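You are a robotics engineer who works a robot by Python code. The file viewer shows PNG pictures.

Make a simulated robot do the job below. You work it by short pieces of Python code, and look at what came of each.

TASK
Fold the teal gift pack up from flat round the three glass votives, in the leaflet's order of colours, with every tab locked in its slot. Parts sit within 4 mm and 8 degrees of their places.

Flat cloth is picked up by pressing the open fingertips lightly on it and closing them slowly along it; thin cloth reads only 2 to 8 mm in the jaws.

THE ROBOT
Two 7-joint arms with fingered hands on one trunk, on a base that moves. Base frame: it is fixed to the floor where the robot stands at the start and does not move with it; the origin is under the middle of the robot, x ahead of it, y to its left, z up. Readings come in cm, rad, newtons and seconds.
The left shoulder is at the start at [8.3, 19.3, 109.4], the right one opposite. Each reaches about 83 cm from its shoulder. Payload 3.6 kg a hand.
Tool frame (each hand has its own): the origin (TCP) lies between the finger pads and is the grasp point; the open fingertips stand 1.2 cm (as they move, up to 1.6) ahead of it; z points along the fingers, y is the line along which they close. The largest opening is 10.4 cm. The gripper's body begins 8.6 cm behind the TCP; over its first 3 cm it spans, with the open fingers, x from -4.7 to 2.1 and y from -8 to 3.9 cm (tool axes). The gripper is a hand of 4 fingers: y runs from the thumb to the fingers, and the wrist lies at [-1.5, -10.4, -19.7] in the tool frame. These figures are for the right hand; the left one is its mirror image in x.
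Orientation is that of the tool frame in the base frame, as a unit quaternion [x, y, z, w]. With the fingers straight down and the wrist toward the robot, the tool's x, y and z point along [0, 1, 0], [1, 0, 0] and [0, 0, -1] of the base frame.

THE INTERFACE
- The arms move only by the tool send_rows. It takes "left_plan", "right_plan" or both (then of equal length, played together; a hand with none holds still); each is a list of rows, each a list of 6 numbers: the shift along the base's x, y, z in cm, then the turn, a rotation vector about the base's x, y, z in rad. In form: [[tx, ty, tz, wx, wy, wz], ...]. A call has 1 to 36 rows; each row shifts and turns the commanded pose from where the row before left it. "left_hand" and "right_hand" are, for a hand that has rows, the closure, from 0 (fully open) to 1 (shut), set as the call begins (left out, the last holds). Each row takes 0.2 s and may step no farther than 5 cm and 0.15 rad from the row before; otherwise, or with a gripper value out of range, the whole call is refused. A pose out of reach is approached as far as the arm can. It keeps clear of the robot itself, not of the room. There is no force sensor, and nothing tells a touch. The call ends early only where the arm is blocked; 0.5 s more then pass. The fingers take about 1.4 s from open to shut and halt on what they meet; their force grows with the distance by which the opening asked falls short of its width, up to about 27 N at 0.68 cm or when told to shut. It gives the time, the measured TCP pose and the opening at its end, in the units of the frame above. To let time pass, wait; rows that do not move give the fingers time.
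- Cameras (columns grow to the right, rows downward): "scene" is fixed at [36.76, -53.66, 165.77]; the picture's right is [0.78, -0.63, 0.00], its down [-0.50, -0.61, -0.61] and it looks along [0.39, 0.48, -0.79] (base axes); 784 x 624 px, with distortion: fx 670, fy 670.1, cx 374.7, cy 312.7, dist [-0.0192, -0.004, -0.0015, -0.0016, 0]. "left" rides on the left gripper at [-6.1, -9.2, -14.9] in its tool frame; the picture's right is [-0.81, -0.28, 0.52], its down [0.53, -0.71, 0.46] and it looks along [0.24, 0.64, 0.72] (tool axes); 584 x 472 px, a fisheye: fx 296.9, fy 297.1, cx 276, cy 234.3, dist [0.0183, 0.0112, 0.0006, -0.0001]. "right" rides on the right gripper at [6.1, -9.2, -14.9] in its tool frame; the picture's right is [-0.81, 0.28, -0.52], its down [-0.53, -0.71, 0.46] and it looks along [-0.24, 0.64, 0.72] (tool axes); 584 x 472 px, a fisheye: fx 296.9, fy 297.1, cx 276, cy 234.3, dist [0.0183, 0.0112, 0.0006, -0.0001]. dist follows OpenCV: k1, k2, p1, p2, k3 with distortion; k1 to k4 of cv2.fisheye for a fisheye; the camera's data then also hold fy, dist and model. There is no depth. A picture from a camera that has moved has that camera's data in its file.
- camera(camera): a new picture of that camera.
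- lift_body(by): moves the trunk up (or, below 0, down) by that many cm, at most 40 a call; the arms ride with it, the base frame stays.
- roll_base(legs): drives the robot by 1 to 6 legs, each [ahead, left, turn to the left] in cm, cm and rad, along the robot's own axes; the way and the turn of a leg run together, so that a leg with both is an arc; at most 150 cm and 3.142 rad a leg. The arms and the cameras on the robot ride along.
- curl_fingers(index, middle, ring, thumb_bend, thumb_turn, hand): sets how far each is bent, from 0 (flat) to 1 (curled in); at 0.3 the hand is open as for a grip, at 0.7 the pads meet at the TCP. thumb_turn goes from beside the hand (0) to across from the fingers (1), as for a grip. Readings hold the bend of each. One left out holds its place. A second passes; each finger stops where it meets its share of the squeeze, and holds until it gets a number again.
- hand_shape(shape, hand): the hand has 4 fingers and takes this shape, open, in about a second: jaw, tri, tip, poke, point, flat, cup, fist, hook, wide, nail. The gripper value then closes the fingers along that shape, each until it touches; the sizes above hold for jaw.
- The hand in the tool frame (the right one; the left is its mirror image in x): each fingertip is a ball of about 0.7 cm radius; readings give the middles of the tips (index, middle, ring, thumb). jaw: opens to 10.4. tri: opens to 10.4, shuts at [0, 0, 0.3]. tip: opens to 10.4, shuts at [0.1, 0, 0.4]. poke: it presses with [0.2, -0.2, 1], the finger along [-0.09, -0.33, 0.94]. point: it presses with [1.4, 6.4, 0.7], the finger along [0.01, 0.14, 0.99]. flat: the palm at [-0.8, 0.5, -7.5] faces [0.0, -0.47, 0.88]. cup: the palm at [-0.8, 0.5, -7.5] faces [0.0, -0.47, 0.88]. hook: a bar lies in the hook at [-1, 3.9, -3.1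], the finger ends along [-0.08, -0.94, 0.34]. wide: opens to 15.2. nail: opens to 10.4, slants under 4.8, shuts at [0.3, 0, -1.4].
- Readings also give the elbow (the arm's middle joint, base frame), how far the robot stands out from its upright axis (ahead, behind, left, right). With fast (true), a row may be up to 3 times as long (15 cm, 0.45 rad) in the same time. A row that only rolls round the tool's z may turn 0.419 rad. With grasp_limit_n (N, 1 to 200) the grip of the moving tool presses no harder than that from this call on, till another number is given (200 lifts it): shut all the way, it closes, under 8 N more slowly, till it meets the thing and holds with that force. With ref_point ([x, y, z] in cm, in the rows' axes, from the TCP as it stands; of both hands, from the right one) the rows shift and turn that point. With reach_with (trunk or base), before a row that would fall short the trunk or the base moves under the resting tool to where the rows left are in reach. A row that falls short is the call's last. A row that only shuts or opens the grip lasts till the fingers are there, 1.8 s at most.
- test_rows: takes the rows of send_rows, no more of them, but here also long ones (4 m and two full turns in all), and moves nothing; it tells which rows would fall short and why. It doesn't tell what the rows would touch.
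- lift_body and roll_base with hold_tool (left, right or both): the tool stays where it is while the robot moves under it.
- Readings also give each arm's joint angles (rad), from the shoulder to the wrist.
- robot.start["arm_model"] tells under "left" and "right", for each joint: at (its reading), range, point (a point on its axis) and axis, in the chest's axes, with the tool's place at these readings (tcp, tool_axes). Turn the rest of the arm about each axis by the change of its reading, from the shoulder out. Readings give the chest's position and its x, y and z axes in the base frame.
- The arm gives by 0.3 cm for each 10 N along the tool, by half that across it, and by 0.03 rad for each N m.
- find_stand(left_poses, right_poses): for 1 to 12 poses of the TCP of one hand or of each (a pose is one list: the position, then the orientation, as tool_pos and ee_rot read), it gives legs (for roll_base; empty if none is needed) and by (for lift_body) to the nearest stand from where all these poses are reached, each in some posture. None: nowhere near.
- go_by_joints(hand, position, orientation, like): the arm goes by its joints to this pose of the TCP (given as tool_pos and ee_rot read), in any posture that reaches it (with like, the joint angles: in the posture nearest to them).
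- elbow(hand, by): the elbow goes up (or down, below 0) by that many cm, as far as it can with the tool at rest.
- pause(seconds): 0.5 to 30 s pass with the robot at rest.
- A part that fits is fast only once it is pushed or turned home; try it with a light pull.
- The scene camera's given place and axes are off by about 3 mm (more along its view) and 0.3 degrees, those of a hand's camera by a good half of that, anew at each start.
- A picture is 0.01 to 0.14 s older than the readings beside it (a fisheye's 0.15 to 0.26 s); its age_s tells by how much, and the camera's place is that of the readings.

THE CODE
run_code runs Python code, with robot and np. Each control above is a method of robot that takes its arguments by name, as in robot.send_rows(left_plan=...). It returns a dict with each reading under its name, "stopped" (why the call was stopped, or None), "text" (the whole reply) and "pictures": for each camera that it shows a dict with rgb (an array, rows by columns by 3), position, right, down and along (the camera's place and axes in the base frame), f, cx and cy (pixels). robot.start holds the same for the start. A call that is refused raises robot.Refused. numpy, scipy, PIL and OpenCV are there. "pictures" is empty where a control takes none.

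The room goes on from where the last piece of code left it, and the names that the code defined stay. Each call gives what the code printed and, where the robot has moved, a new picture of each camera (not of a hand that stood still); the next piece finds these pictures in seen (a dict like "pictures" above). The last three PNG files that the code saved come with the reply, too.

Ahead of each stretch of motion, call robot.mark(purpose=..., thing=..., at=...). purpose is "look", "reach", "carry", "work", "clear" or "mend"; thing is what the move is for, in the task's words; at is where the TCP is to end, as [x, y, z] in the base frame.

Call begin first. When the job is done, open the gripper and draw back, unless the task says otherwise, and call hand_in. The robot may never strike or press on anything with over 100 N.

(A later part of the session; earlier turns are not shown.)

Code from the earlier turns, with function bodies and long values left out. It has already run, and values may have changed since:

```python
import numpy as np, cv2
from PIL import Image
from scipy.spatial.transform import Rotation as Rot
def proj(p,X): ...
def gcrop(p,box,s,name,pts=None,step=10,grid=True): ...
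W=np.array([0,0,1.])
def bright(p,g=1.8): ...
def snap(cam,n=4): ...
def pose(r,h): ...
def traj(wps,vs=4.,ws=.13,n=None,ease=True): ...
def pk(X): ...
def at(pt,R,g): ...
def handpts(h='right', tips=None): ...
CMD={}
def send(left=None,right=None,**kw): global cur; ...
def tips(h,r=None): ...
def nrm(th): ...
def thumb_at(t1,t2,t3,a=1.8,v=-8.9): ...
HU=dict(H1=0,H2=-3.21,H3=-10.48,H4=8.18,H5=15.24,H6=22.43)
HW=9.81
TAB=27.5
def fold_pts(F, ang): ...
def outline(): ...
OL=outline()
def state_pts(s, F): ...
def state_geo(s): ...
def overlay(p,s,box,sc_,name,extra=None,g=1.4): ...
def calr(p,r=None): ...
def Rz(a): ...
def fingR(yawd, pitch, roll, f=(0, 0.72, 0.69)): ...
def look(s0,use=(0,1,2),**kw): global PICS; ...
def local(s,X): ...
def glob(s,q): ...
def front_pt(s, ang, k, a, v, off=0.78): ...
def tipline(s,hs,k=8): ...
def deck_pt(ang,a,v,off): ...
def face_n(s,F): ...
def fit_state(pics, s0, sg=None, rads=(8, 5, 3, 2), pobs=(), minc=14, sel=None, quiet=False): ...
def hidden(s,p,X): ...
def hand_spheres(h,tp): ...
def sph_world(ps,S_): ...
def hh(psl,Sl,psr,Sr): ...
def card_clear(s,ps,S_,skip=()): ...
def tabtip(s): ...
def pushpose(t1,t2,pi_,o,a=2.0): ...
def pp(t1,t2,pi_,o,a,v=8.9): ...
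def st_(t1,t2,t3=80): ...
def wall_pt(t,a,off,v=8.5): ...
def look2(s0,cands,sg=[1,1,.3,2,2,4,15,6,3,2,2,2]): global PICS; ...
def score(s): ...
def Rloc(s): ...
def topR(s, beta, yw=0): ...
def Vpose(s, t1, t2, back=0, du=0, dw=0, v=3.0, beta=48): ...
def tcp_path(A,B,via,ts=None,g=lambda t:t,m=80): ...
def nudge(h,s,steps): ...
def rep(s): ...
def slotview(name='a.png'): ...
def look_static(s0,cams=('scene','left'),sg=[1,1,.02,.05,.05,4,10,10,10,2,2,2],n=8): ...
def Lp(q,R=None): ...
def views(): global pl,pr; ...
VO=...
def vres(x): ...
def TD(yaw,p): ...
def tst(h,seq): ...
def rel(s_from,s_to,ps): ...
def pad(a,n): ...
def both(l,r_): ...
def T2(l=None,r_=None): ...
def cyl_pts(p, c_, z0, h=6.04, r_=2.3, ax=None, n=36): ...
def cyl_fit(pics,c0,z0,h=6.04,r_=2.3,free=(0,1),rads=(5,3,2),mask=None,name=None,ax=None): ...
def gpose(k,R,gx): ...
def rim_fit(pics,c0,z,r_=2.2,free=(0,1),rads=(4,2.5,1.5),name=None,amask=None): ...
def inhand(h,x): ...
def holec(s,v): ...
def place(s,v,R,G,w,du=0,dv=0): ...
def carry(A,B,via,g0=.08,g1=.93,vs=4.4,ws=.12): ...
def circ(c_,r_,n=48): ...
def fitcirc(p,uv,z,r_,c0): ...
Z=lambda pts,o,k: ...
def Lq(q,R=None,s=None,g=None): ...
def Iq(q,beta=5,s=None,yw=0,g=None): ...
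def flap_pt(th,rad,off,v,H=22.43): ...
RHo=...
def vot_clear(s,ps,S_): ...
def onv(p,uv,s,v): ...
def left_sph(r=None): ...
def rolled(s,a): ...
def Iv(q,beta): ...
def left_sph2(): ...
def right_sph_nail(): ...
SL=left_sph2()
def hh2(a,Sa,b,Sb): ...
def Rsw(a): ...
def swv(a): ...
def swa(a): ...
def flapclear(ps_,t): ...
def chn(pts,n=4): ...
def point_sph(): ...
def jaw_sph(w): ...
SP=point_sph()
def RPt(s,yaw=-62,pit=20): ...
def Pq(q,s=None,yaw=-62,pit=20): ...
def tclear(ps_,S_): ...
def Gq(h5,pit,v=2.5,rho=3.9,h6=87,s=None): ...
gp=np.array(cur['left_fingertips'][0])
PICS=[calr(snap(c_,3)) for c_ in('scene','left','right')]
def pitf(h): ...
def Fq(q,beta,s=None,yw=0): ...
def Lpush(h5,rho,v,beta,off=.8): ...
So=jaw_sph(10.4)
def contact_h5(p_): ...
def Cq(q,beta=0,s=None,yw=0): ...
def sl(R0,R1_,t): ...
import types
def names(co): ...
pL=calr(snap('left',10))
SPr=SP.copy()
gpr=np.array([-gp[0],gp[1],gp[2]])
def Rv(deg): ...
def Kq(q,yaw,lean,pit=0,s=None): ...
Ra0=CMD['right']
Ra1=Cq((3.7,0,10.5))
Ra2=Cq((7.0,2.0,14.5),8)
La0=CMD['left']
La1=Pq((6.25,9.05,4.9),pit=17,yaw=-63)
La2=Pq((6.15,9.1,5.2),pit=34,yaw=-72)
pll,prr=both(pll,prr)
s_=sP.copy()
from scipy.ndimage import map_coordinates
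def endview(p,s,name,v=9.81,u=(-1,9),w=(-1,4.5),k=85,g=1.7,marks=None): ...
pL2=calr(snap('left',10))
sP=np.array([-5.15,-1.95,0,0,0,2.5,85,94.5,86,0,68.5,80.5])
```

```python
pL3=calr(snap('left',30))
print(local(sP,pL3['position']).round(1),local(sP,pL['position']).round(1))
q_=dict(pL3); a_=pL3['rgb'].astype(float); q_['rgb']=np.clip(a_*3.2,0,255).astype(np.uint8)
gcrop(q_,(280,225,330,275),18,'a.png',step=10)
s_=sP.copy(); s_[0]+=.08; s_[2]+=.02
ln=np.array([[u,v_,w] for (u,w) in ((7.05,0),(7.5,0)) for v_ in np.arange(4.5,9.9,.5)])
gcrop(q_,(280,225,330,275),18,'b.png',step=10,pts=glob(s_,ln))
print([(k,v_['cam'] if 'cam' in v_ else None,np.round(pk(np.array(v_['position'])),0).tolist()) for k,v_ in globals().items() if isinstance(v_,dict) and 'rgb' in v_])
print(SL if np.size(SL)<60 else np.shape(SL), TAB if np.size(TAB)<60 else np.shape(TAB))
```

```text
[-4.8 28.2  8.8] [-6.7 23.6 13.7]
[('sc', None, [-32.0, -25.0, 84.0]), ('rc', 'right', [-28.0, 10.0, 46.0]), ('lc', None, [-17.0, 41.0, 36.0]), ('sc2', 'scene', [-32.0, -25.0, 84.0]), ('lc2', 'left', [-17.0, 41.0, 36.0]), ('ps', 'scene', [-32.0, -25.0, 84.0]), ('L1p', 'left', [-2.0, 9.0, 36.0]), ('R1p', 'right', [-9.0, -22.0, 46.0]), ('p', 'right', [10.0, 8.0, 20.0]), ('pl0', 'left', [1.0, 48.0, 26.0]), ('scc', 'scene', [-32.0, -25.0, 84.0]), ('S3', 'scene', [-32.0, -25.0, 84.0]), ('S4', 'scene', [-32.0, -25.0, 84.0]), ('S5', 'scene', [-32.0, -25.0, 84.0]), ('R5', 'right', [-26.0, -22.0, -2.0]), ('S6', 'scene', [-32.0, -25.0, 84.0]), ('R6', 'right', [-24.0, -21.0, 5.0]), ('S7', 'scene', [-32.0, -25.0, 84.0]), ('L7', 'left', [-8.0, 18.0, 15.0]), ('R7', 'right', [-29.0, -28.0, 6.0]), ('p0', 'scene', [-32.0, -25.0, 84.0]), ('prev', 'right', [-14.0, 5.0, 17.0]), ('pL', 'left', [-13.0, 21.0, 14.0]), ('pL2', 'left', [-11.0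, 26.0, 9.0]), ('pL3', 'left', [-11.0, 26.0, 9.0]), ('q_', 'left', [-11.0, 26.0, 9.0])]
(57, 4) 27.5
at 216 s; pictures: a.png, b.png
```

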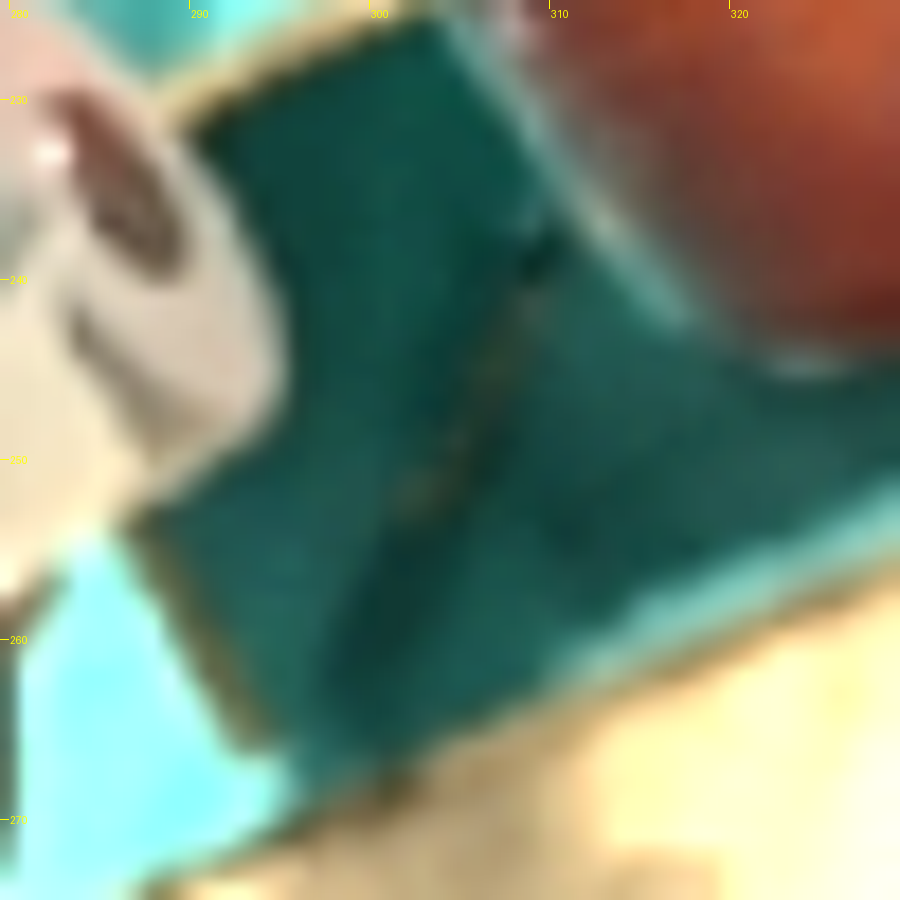

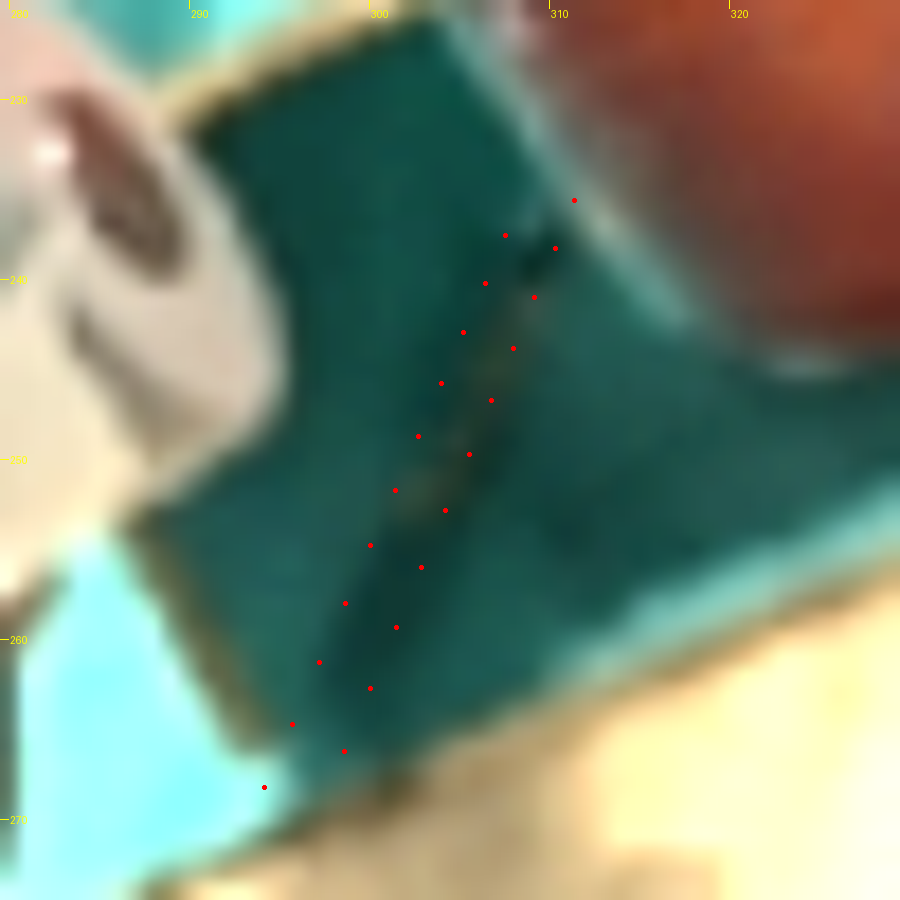

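```python
def edge_prof(p,s):
    o,uu,ww=endview(p,s,None,g=1.0); br=o[...,0].astype(float)-o[...,2]*.6
    out=[]
    for (w0,w1) in ((2.7,3.7),):
        m=(ww>w0)&(ww<w1); U_=[];W_=[]
        for u0 in np.arange(0.3,5.3,.25):
            c=(uu>u0)&(uu<u0+.25); pr_=o[m][:,c].astype(float).mean(1); f_=pr_[:,0]+pr_[:,1]; i=f_.argmax(); k=np.abs(np.arange(len(f_))-i)<8; wt=f_[k]-f_[k].min()
            U_.append(u0+.125); W_.append((ww[m][k]*wt).sum()/wt.sum())
        c=np.polyfit(U_,W_,1); out+= [np.degrees(c[0]).round(2),np.polyval(c,0).round(3),np.polyval(c,5.2).round(3)]
    return out
pL4=calr(snap('left',10))
for p_ in (pL,pL2,pL3,pL4): print(edge_prof(p_,sP), np.round(pk(np.array(p_['position'])),2))
d=np.abs(pL4['rgb'].astype(float)-pL2['rgb'].astype(float)).mean(2); Image.fromarray(np.clip(d*15,0,255).astype(np.uint8)).save('a.png')
print(OL[(OL[:,0]<-10)&(OL[:,1]>9)].round(2).tolist())
```

```text
[np.float64(0.91), np.float64(3.292), np.float64(3.374)] [-12.91  21.38  13.68]
[np.float64(1.25), np.float64(3.087), np.float64(3.201)] [-11.2   25.99   8.76]
[np.float64(1.29), np.float64(3.088), np.float64(3.205)] [-11.2   25.99   8.76]
[np.float64(1.26), np.float64(3.087), np.float64(3.201)] [-11.2   25.99   8.76]
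[[-13.0, 9.59, 0.0, 1.0], [-12.5, 9.63, 0.0, 1.0], [-12.0, 9.68, 0.0, 1.0], [-11.5, 9.72, 0.0, 1.0], [-11.0, 9.76, 0.0, 1.0]]
at 219 s; pictures: a.png
```

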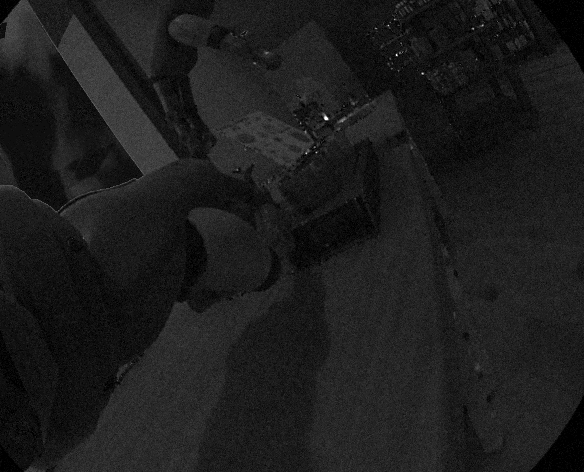

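```python
print('HU',HU,'VO',VO if np.size(VO)<20 else np.shape(VO),'RHo',RHo if np.size(RHo)<20 else np.shape(RHo))
H_=OL[(OL[:,0]<-3.5)&(OL[:,0]>-10.2)&(np.abs(OL[:,1])<9.5)]; H_=H_[np.abs(H_[:,1])<2.9]; print(H_[:,0].min(),H_[:,0].max(),H_[:,1].max())
PICS=[calr(snap(c_,5)) for c_ in('scene','left','right')]
sQ=fit_state(PICS,np.array([-5.1,-1.96,0,0,0,2.6,83,96,84,0,68.5,80.5]),sg=[.5,.5,.1,.5,.5,2,4,5,.5,1,4,3])
for v_ in (6.02,0,-6.02):
    c_=glob(sQ,(3.8,v_,6.04))
    for use in ((0,2),(0,),(2,)):
        x_=rim_fit([PICS[i] for i in use],c_,c_[2]); print('   ',use,local(sQ,x_[:3]).round(2))
overlay(PICS[0],sQ,(315,385,500,545),5,'a.png'); overlay(PICS[2],sQ,(90,250,330,440),4,'b.png')
```

```text
HU {'H1': 0, 'H2': -3.21, 'H3': -10.48, 'H4': 8.18, 'H5': 15.24, 'H6': 22.43} VO {'amber': ((543, 298), [(358, 255), (385, 180), (440, 128), (530, 106), (630, 120), (725, 172), (795, 245), (815, 320), (795, 400), (715, 455), (615, 476), (520, 455), (440, 405), (378, 330)], [(245, 600), (265, 670), (330, 740), (410, 783), (490, 795), (570, 780), (640, 725)]), 'red': ((235, 194), [(220, 275), (245, 200), (320, 143), (420, 120), (520, 125), (595, 170), (628, 245), (600, 315), (520, 370), (400, 395), (300, 375), (240, 330)], [(300, 650), (345, 705), (410, 735), (480, 743), (560, 728), (620, 690)]), 'white': ((164, 168), [(0, 275), (70, 248), (150, 242), (240, 255), (295, 305), (310, 355), (285, 425), (220, 478), (130, 503), (30, 505)], [(75, 815), (130, 845), (200, 857), (280, 843), (350, 805)])} RHo [[-0.056  0.994  0.089]
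 [ 0.527  0.105 -0.843]
 [-0.848 -0.    -0.53 ]]
-9.850000000000001 -4.87 2.49
[64, 67, 87] med 0.24 pos [-5.07 -1.96 -0.07] rot [ 0.  -0.2  2.7] H [83.8 94.9 84.   0.  68.  80.1]
[ 62.82 -20.81  88.04   2.2 ] [22, 18] med 0.3
    (0, 2) [3.7  6.1  6.04]
[ 62.78 -20.82  88.04   2.2 ] [22] med 0.2
    (0,) [3.66 6.1  6.04]
[ 62.83 -20.8   88.04   2.2 ] [18] med 0.33
    (2,) [3.72 6.11 6.04]
[ 63.79 -26.8   88.03   2.2 ] [48, 27] med 0.3
    (0, 2) [3.65 0.03 6.04]
[ 63.8  -26.79  88.03   2.2 ] [48] med 0.3
    (0,) [3.65 0.04 6.04]
[ 63.79 -26.82  88.03   2.2 ] [26] med 0.31
    (2,) [3.64 0.01 6.04]
[ 64.77 -32.83  88.03   2.2 ] [47, 32] med 0.34
    (0, 2) [ 3.59 -6.07  6.04]
[ 64.78 -32.8   88.03   2.2 ] [47] med 0.26
    (0,) [ 3.61 -6.04  6.04]
[ 64.77 -32.92  88.03   2.2 ] [32] med 0.28
    (2,) [ 3.59 -6.16  6.04]
at 223 s; pictures: a.png, b.png
```

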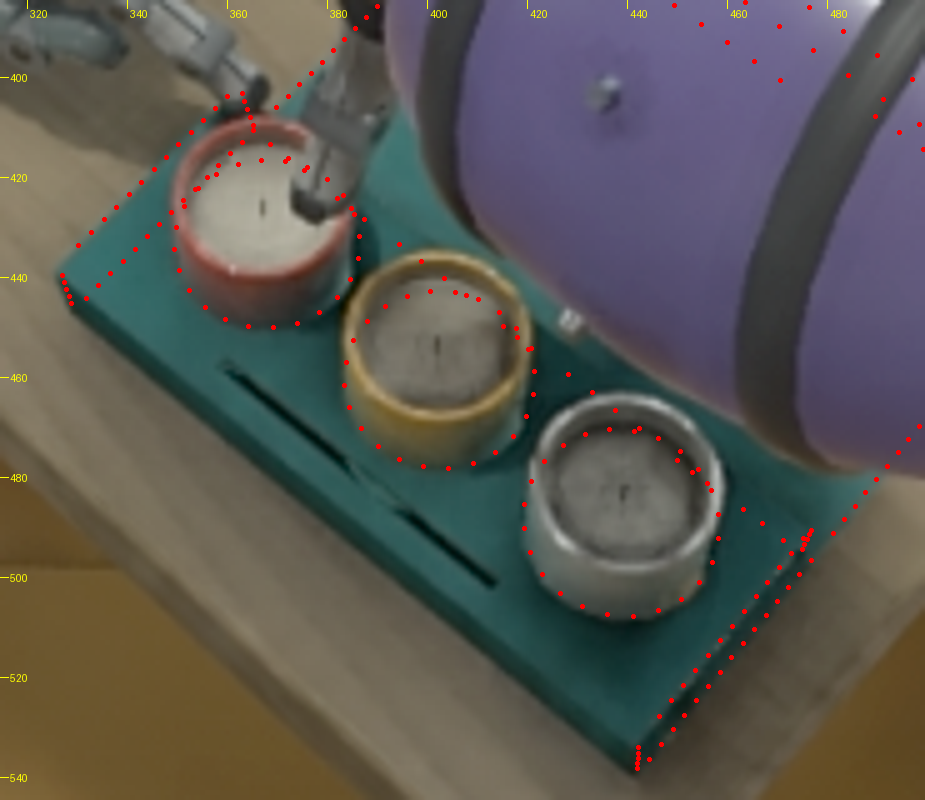

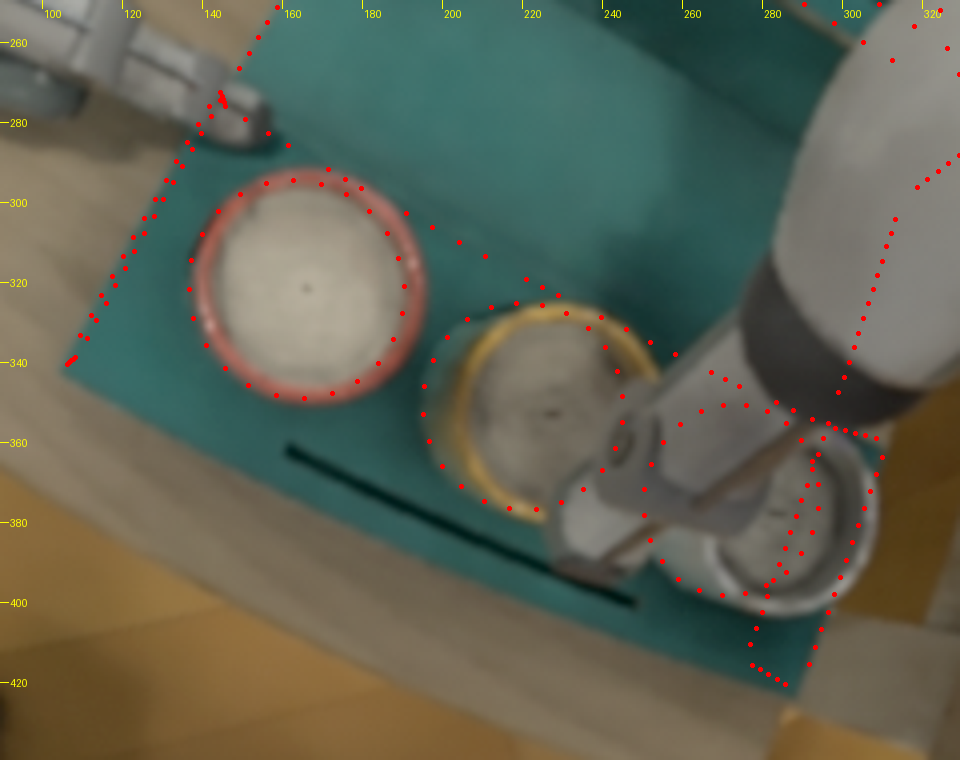

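```python
sP=np.array([-5.07,-1.96,0,0,0,2.6,83.5,95.5,84,0,68.3,80.3])
gs=np.array([.6,.7,.4])
def Sq(q,beta=25,s=None,yw=0): s=sP if s is None else s; return at(glob(s,q),topR(s,beta,yw),gs)
Lb=[CMD['left'],Pq((5.7,9.0,4.7),yaw=-72,pit=31),Pq((5.65,9.0,4.1),yaw=-72,pit=31),Pq((5.65,9.0,3.7),yaw=-72,pit=31),Pq((5.65,9.05,3.45),yaw=-72,pit=31),
    Pq((5.85,9.05,3.45),yaw=-72,pit=31),Pq((6.05,9.05,3.45),yaw=-72,pit=31),Pq((6.25,9.05,3.45),yaw=-72,pit=31)]
tc=tclear(Pq((5.65,9.0,3.95),yaw=-72,pit=31),SP); print(tc.min().round(1),tc.argmin(),SP[tc.argmin()])
Rb1=Cq((14.0,4.0,15.0),16); Rb2=Sq((20.5,5.6,12.5),25)
prr=traj([CMD['right'],Rb1,Rb2],vs=2.6,ws=.1,n=len(Lb)-1)
print([card_clear(sP,b,So)[0] for b in prr],min(hh2(b,So,a,SP)[0] for a,b in zip(Lb,prr)))
T2(Lb,prr)
robot.mark(purpose='reach',thing='back wall of the gift pack',at=Rb2[0].round(1).tolist())
r=send(left=Lb,right=prr)
r=robot.curl_fingers(index=.7,middle=.7,ring=.7,thumb_bend=0.1,thumb_turn=0,hand='right'); cur=r
print(cur['right_fingertips'],cur['right_bend'],cur['left_fingertips'][0])
s73=look2(sP,[{6:86,7:93,8:87},{6:89,7:90,8:89},{6:92,7:87,8:92}],sg=[.5,.5,.1,.5,.5,2,4,5,.5,1,4,3])
print(local(s73,tips('left'))[0].round(2))
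endview(PICS[1],s73,'b.png')
for p_,n_ in ((PICS[2],'c.png'),(PICS[1],'d.png')): Image.fromarray(bright(p_,1.3)['rgb']).resize((876,708),Image.BICUBIC).save(n_)
```

```text
1.6 40 [-1.8  -0.45 -2.2   1.  ]
[3.4, 3.4, 4.1, 5.1, 5.9, 6.1, 5.6, 5.4] 10.1
every row is in reach
left pk [ 0.03 12.88  0.54] err [-0.17  0.06  0.25] [-0.009 -0.001 -0.003] q [ 0.75  1.12 -0.42  1.94  2.13 -0.76 -1.2 ] w 0.0
right pk [14.9   3.59 12.95] err [ 0.18 -0.35 -0.21] [-0.001  0.003  0.004] q [ 2.35 -0.04 -1.74  0.86 -1.45  1.44 -2.29] w 9.63
stopped None t 227.2
[[0.8, 3.01, 0.56], [-1.29, 3.25, 0.68], [-2.98, 2.58, 0.3], [2.5, -7.64, -0.78]] [0.5, 0.49, 0.54, 0.0, 0.83] [-1.43, 6.33, 0.01]
score 251 pos [-5.09 -1.79  0.12] rot [0.1 0.2 1.8] H [ 82.   96.9 179.   -0.3  69.4  79.2]
[6.01 8.75 3.68]
at 229 s; pictures: scene, right, left, b.png, c.png, d.png
```

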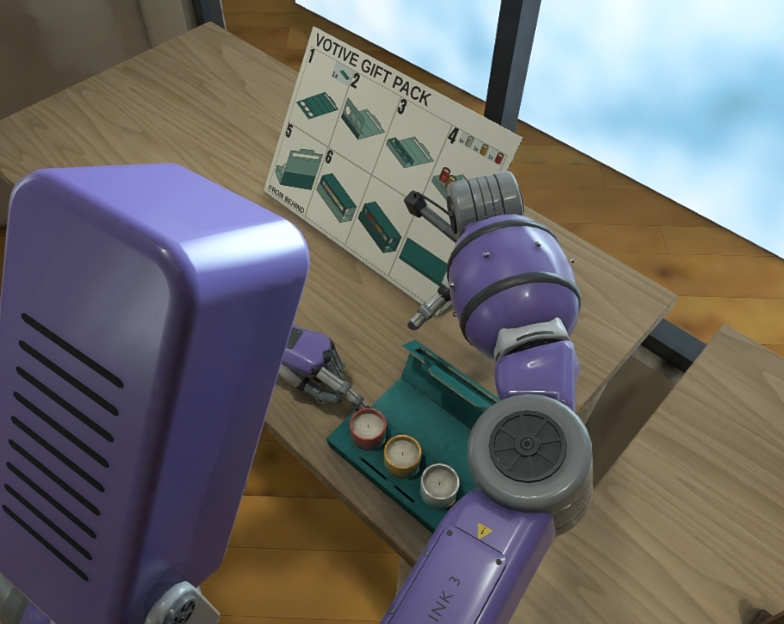

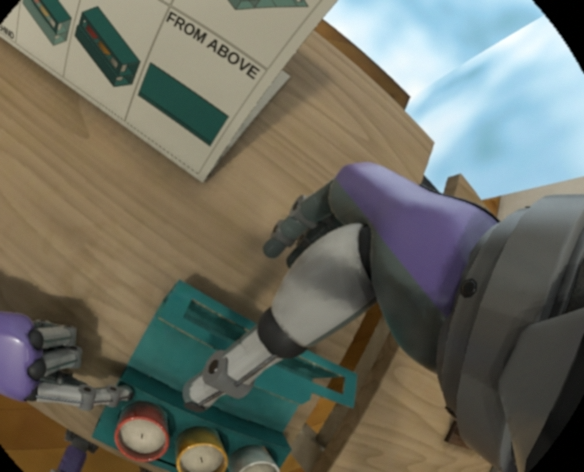

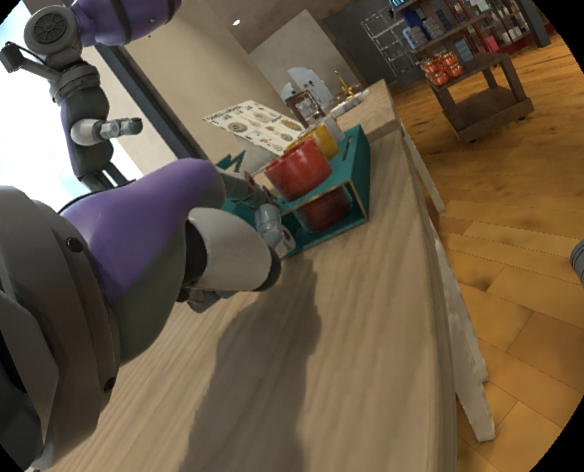

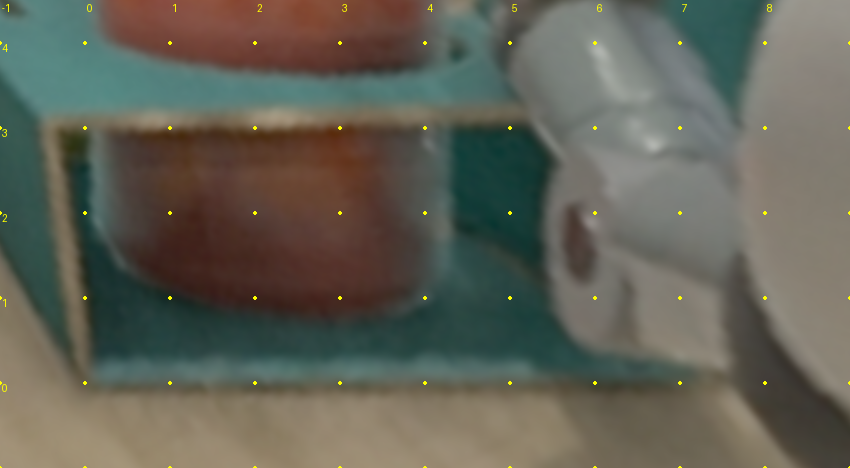

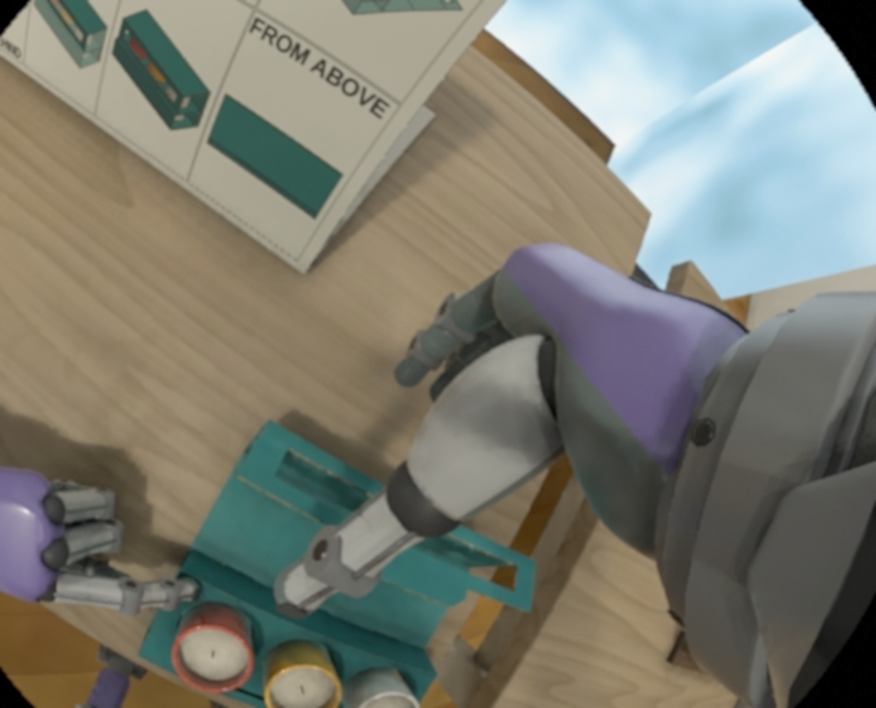

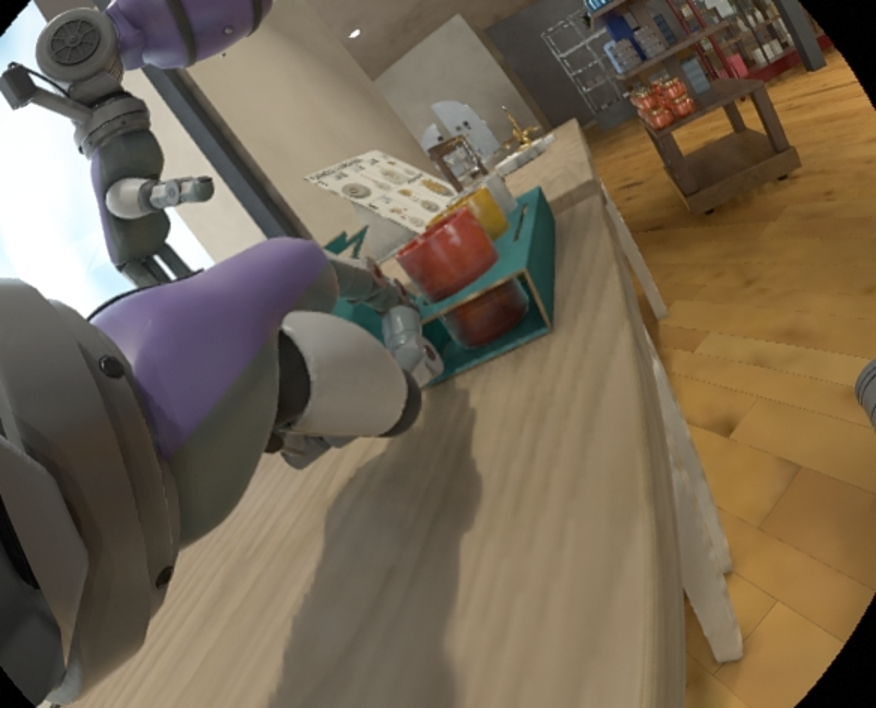

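```python
rr_=robot.camera(camera='right'); print(rr_['text'][:1500])
PICS=[calr(snap(c_,5)) for c_ in('scene','left','right')]
sQ=fit_state(PICS,np.array([-5.0,-1.9,0,0,0,2.0,83,96,84,0,68.5,80.5]),sg=[.5,.5,.1,.5,.5,2,4,5,.5,1,4,3])
for v_ in (6.02,0,-6.02):
    c_=glob(sQ,(3.8,v_,6.04)); x_=rim_fit([PICS[0]],c_,c_[2]); print('   ',local(sQ,x_[:3]).round(2))
Image.fromarray(bright(PICS[2],1.3)['rgb']).resize((876,708),Image.BICUBIC).save('c.png')
```

```text
taken
[105, 66, 129] med 0.37 pos [-5.09 -1.78  0.13] rot [0.1 0.3 1.8] H [81.6 97.2 84.1 -0.2 69.5 79.1]
[ 62.9  -20.88  88.22   2.2 ] [19] med 0.22
    [3.64 5.91 6.04]
[ 63.81 -26.79  88.2    2.2 ] [30] med 0.12
    [ 3.63 -0.07  6.04]
[ 64.75 -32.8   88.19   2.2 ] [48] med 0.13
    [ 3.64 -6.15  6.04]
at 229 s; pictures: c.png
```

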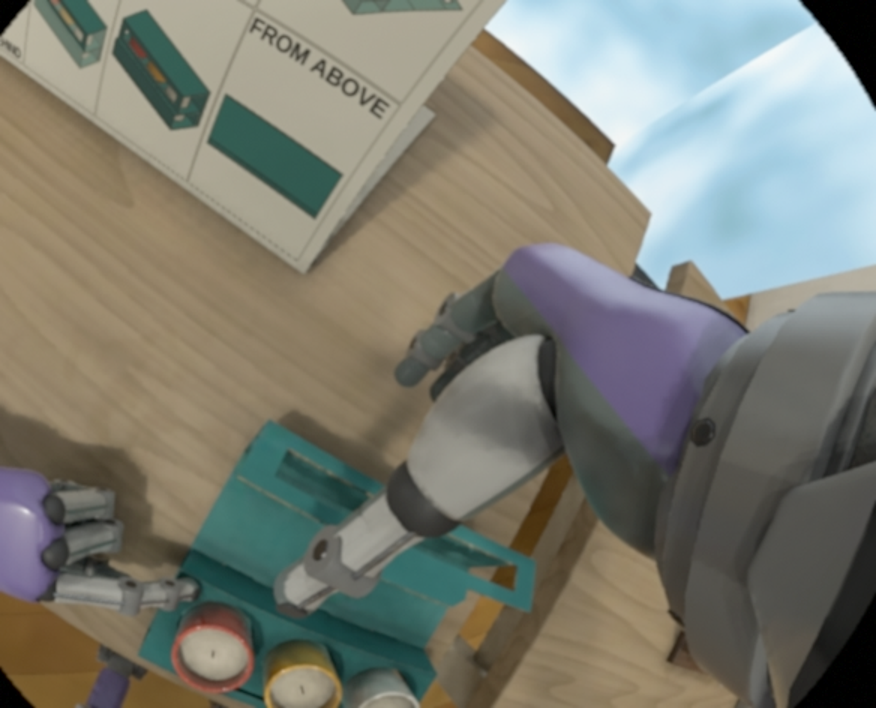

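```python
sP=np.array([-5.05,-1.85,0,0,0,1.9,83,96,84,0,69,80.])
robot.mark(purpose='work',thing='tray of the gift pack',at=CMD['left'][0].round(1).tolist())
Lb=nudge('left',sP,[(0,.08,-.35),(0,.15,-.65),(.2,.15,-.65),(.4,.15,-.63),(.6,.15,-.62)])
r=send(left=Lb)
r=robot.curl_fingers(index=.7,middle=.7,ring=.7,thumb_turn=0,hand='right'); cur=r
print(cur['right_fingertips'],cur['right_bend'],cur['left_fingertips'][0])
PICS=[calr(snap(c_,5)) for c_ in('scene','left','right')]
best=None
for h1 in (83,87,91):
    s_=fit_state(PICS,np.array([-5.0,-1.85,0,0,0,1.8,h1,179-h1,h1,0,69,80.]),sg=[.5,.5,.1,.5,.5,2,4,5,.5,1,4,3]); 
    if best is None or score(s_)>best[0]: best=(score(s_),s_)
sQ=best[1]
for v_ in (6.02,0,-6.02):
    c_=glob(sQ,(3.9,v_,5.95)); x_=rim_fit([PICS[0]],c_,88.05); print('   ',local(sQ,x_[:3]).round(2))
print(local(sQ,tips('left'))[0].round(2))
endview(PICS[1],sQ,'b.png')
Image.fromarray(bright(PICS[2],1.3)['rgb']).resize((876,708),Image.BICUBIC).save('c.png')
```

```text
left pk [ 0.84 12.81  0.22] err [ 0.05 -0.18  0.55] [-0.024 -0.009 -0.008] q [ 0.76  1.09 -0.42  1.9   2.14 -0.79 -1.22] w 0.01
right pk [14.97  3.71 12.98] err [ 0.26 -0.23 -0.18] [-0.    -0.001 -0.   ] q [ 2.36 -0.04 -1.74  0.87 -1.45  1.44 -2.28] w 8.47
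stopped None t 230.1
[[0.6, 0.71, 0.36], [-1.09, 0.69, 0.41], [-2.63, 0.84, 0.02], [8.51, -6.44, -4.14]] [0.7, 0.7, 0.7, 0.07, 0.4] [-1.44, 6.42, 0.02]
[104, 86, 123] med 0.43 pos [-4.79 -1.52  0.05] rot [ 0.1  0.6 -1.6] H [81.1 97.1 83.1  1.1 68.8 79.1]
[104, 85, 126] med 0.4 pos [-4.79 -1.52  0.04] rot [ 0.   0.3 -1.6] H [81.5 96.9 87.1  0.6 69.  79.2]
[102, 85, 122] med 0.43 pos [-4.79 -1.52  0.04] rot [ 0.   0.3 -1.6] H [ 81.6  96.7 168.1   0.6  69.   79.2]
[ 63.58 -20.61  88.05   2.2 ] [20] med 0.26
    [3.68 6.04 5.98]
[ 64.1  -26.61  88.05   2.2 ] [28] med 0.11
    [3.64 0.02 5.98]
[ 64.67 -32.68  88.05   2.2 ] [48] med 0.12
    [ 3.63 -6.08  5.99]
[5.93 8.89 3.7 ]
at 232 s; pictures: scene, right, left, b.png, c.png
```

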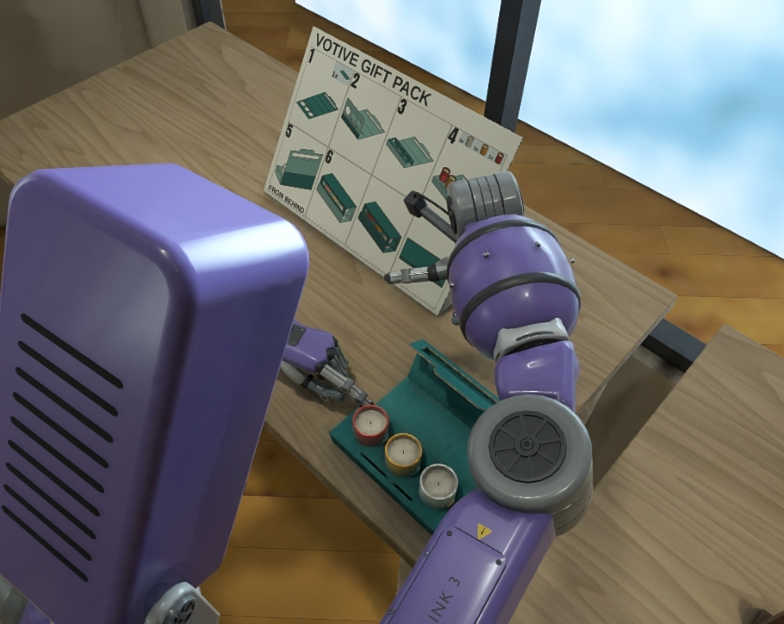

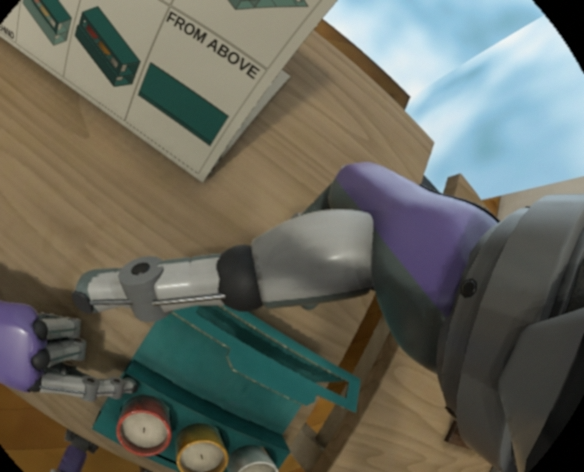

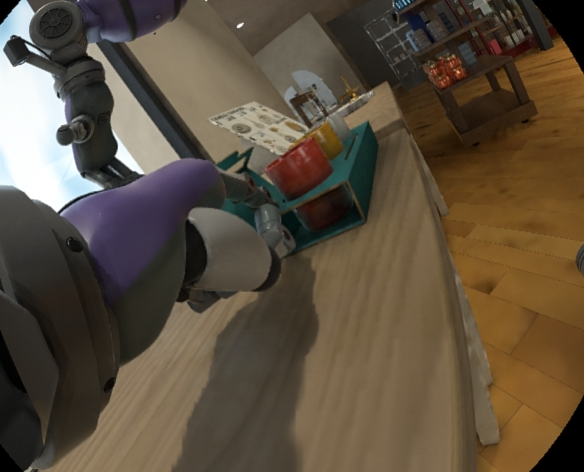

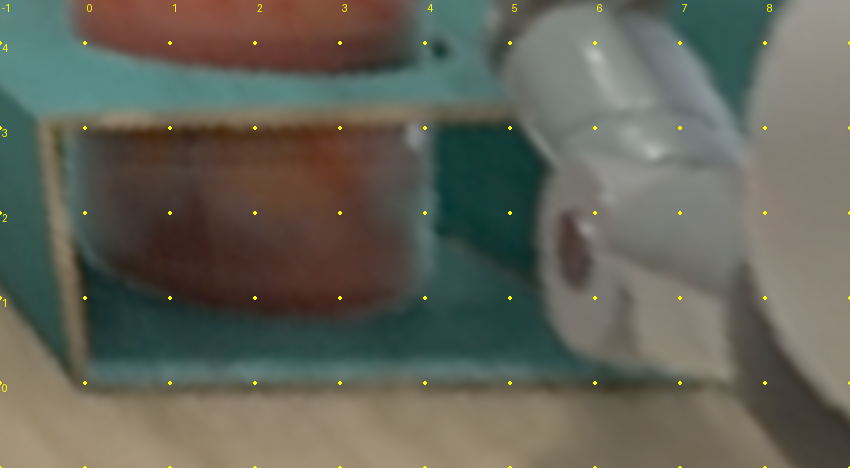

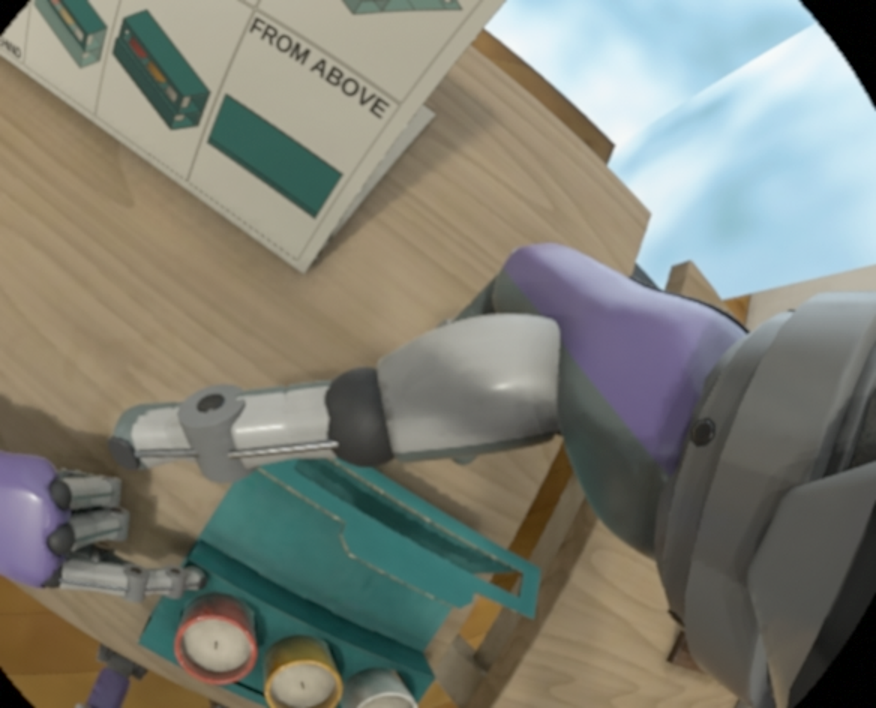

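```python
r=robot.curl_fingers(thumb_bend=.15,thumb_turn=0,hand='right'); cur=r
print(cur['right_fingertips'],cur['right_bend'])
sP=np.array([-4.79,-1.52,0,0,0,-1.6,82.7,96.3,83,0,69,79.5])
def scoop_sph():
    S_=[tuple(a) for a in handpts('right')[:6]]+[(3.5,-11,-17,1.2)]
    for x_,z_ in ((.6,.36),(-1.1,.4),(-2.65,0)): S_+=chn([(x_,2.2,-7.5,1.0),(x_,3.05,-3.9,.95),(x_,1.65,-1.4,.82),(x_,.7,z_,.7)])
    t_=np.array(cur['right_fingertips'][3]); b_=np.array([.3,-3,-10.]); m_=b_+.45*(t_-b_)
    S_+=chn([(*b_,1.7),(*m_,1.4),(*(b_+.78*(t_-b_)),1.1),(*t_,.8)])
    return np.array(S_,float)
SS=scoop_sph()
er=np.array([-.25,.25,.15])
S1=Sq(np.array((19.8,6.5,5.0))+er); S2=Sq(np.array((18.2,6.8,1.6))+er); S3=Sq(np.array((17.1,6.8,1.0))+er)
prr=traj([CMD['right'],S1,S2,S3],vs=2.2,ws=.1)
Lm=pose(cur,'left')
for b in prr+[Sq((16.4,6.8,.7)),Sq((16.0,6.8,.7))]: print(local(sP,b[0]).round(1),card_clear(sP,b,SS),'hh',hh2(b,SS,Lm,SP),'tab',tclear(b,SS).min().round(1), 'thumb pk',pk(b[0]+b[1]@np.array(cur['right_fingertips'][3])).round(1))
T2(None,prr+[Sq((16.0,6.8,.7))])
```

```text
[[0.6, 0.71, 0.36], [-1.09, 0.69, 0.41], [-2.63, 0.84, 0.02], [9.65, -5.4, -5.55]] [0.7, 0.7, 0.7, 0.18, 0.25]
[19.3  6.  13.2] (5.3, 18) hh (14.0, 54, 6) tab 12.0 thumb pk [11.7 13.5 20.5]
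[19.3  6.  12. ] (4.3, 18) hh (13.1, 54, 6) tab 10.8 thumb pk [11.8 13.5 19.3]
[19.3  6.  10.2] (2.7, 18) hh (11.7, 54, 6) tab 9.0 thumb pk [12.  13.6 17.5]
[19.2  6.1  8.3] (1.4, 18) hh (10.3, 54, 6) tab 7.1 thumb pk [12.1 13.7 15.6]
[19.1  6.1  6.4] (1.2, 18) hh (9.1, 54, 6) tab 5.2 thumb pk [12.2 13.8 13.7]
[18.8  6.2  4.6] (1.5, 30) hh (7.9, 54, 6) tab 3.4 thumb pk [11.9 13.9 11.9]
[17.9  6.4  2.9] (1.3, 30) hh (6.3, 54, 6) tab 1.7 thumb pk [11.  14.1 10.3]
[17.   6.5  2.1] (0.7, 30) hh (5.1, 54, 6) tab 0.9 thumb pk [10.1 14.2  9.4]
[16.4  6.5  1.8] (0.3, 30) hh (4.4, 54, 6) tab 0.6 thumb pk [ 9.5 14.2  9.1]
[15.9  6.2  1.4] (-0.0, 30) hh (3.9, 54, 6) tab 0.2 thumb pk [ 9.  14.   8.7]
[15.5  6.2  1.4] (-0.4, 30) hh (3.5, 54, 6) tab 0.2 thumb pk [ 8.6 14.   8.7]
every row is in reach
at 233 s; pictures: scene, right
```

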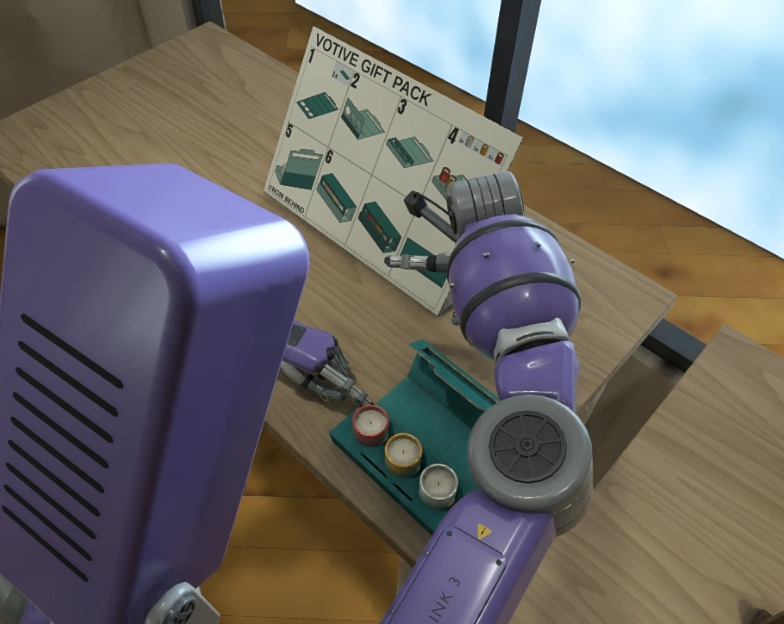

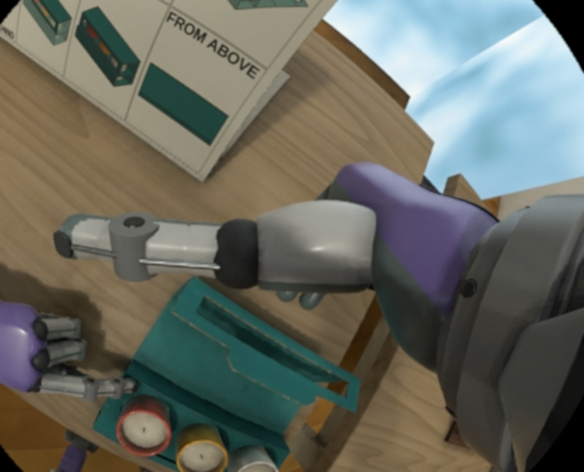

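```python
robot.mark(purpose='reach',thing='foot of the lid, behind the back wall',at=S3[0].round(1).tolist())
r=send(right=prr)
print(local(sP,tips('right')).round(2))
PICS=[calr(snap(c_,4)) for c_ in('scene','left','right')]
sQ=fit_state(PICS,sP,sg=[.5,.5,.1,.5,.5,2,4,5,.5,1,4,3])
print(local(sQ,tips('right')).round(2))
gcrop(bright(PICS[0],1.3),(300,300,540,540),3.6,'a.png',step=20)
```

```text
left pk [ 0.83 12.75  0.36] err [ 0.04 -0.24  0.69] [-0.025 -0.01  -0.004] q [ 0.76  1.08 -0.44  1.89  2.14 -0.78 -1.23] w 9.61
right pk [11.92  4.33  1.62] err [ 0.15 -0.14 -0.19] [ 0.001 -0.004 -0.006] q [ 2.13  0.02 -1.74  1.1  -1.69  1.33 -2.  ] w 12.9
stopped None t 234.9
[[17.03  6.91  1.  ]
 [16.98  5.23  0.96]
 [17.28  3.68  1.25]
 [16.61 17.07 11.07]]
[103, 88, 77] med 0.29 pos [-4.75 -1.61 -0.02] rot [-0.  -0.1 -1.4] H [81.8 96.4 83.1  0.6 69.3 80.1]
[[17.01  6.95  1.  ]
 [16.96  5.26  0.96]
 [17.25  3.71  1.25]
 [16.63 17.1  11.08]]
at 235 s; pictures: scene, right, left, a.png
```

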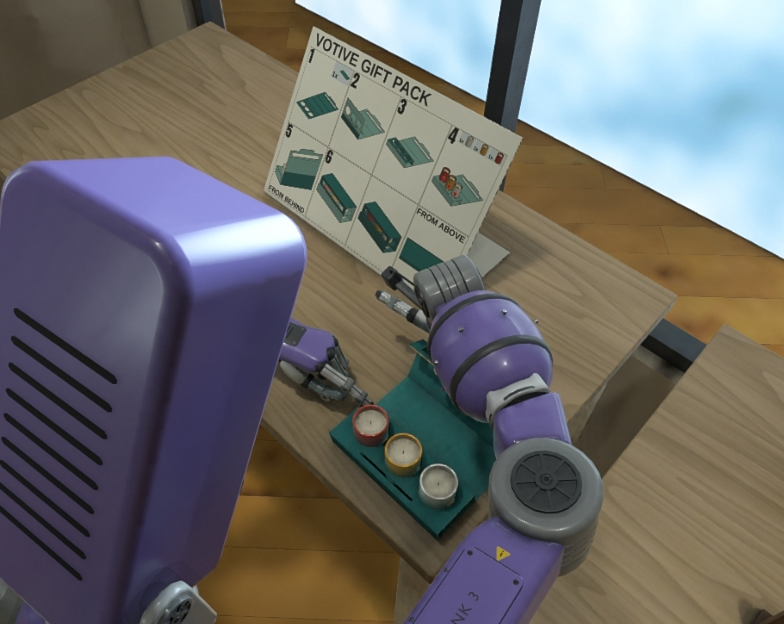

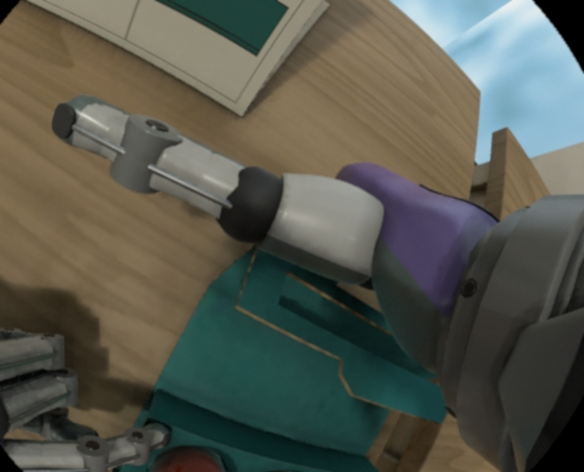

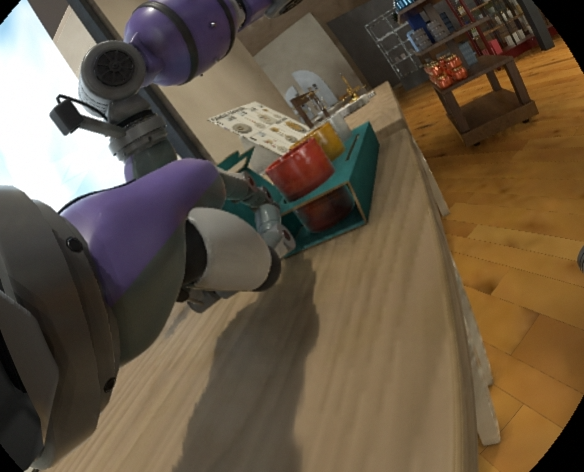

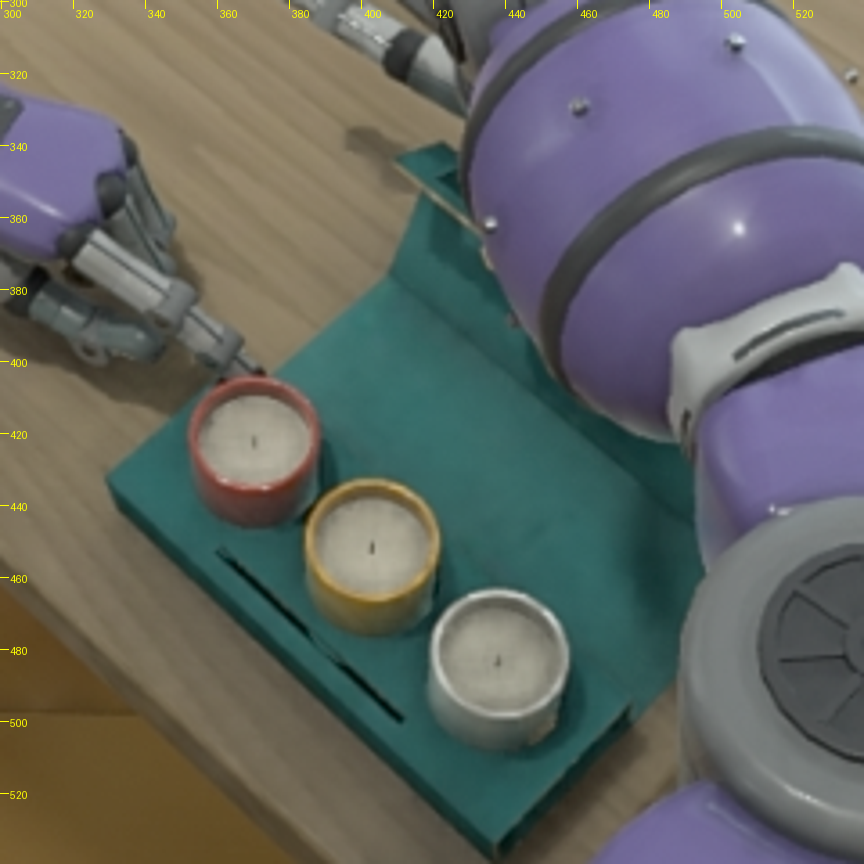

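```python
sP=np.array([-4.77,-1.57,0,0,0,-1.5,82.7,96.3,83,0,69,80.])
robot.mark(purpose='work',thing='tray of the gift pack',at=CMD['left'][0].round(1).tolist())
prr=nudge('right',sP,[(-.45,0,-.2),(-.75,0,-.25),(-1.0,0,-.25)])
pll=nudge('left',sP,[(0,0,0)]*3+[(.18,0,.03),(.36,0,.05),(.5,0,.05)])
pll,prr=both(pll,prr)
r=send(left=pll,right=prr)
def sq_look(s0,h1s=(83,87,91),vot=True,sg=[.5,.5,.1,.5,.5,2,4,5,.5,3,8,3]):
    global PICS
    PICS=[calr(snap(c_,4)) for c_ in('scene','left','right')]; best=None
    for h1 in h1s:
        s_=s0.copy(); s_[6:9]=[h1,179-h1,h1]; s_=fit_state(PICS,s_,sg=sg,quiet=True); sc_=score(s_)
        if best is None or sc_>best[0]: best=(sc_,s_)
    s_=best[1]; print('score',best[0],'pos',s_[:3].round(2),'rot',s_[3:6].round(1),'H',s_[6:].round(1))
    if vot:
        for v_ in (6.02,0,-6.02):
            c_=glob(s_,(3.9,v_,5.95)); x_=rim_fit([PICS[0]],c_,88.05); print('   ',local(s_,x_[:3]).round(2))
    return s_
s_=sP.copy(); s_[10]=82
sQ=sq_look(s_)
print(local(sQ,tips('left'))[0].round(2),local(sQ,tips('right')).round(2))
endview(PICS[1],sQ,'b.png')
gcrop(bright(PICS[0],1.3),(300,300,540,540),3.6,'a.png',step=20)
```

```text
left pk [ 1.24 12.71  0.46] err [-0.05 -0.26  0.74] [-0.026 -0.01  -0.006] q [ 0.78  1.07 -0.44  1.88  2.14 -0.8  -1.23] w 0.0
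right pk [10.95  4.48  1.51] err [ 0.18 -0.01 -0.05] [ 0.001 -0.004 -0.006] q [ 2.14  0.04 -1.75  1.16 -1.7   1.33 -1.96] w 12.96
stopped None t 236.6
score 198 pos [-4.64 -1.62  0.03] rot [-0.1  0.  -1.3] H [79.9 98.1 83.   1.5 71.2 79.5]
[ 63.55 -20.61  88.05   2.2 ] [19] med 0.29
    [3.56 6.11 5.98]
[ 64.1  -26.61  88.05   2.2 ] [25] med 0.1
    [3.5  0.08 5.98]
[ 64.67 -32.67  88.05   2.2 ] [47] med 0.11
    [ 3.47 -6.    5.97]
[6.09 9.03 3.83] [[15.94  7.05  0.88]
 [15.78  5.23  0.87]
 [16.16  3.66  1.21]
 [15.56 17.19 10.97]]
at 237 s; pictures: scene, right, left, b.png, a.png
```

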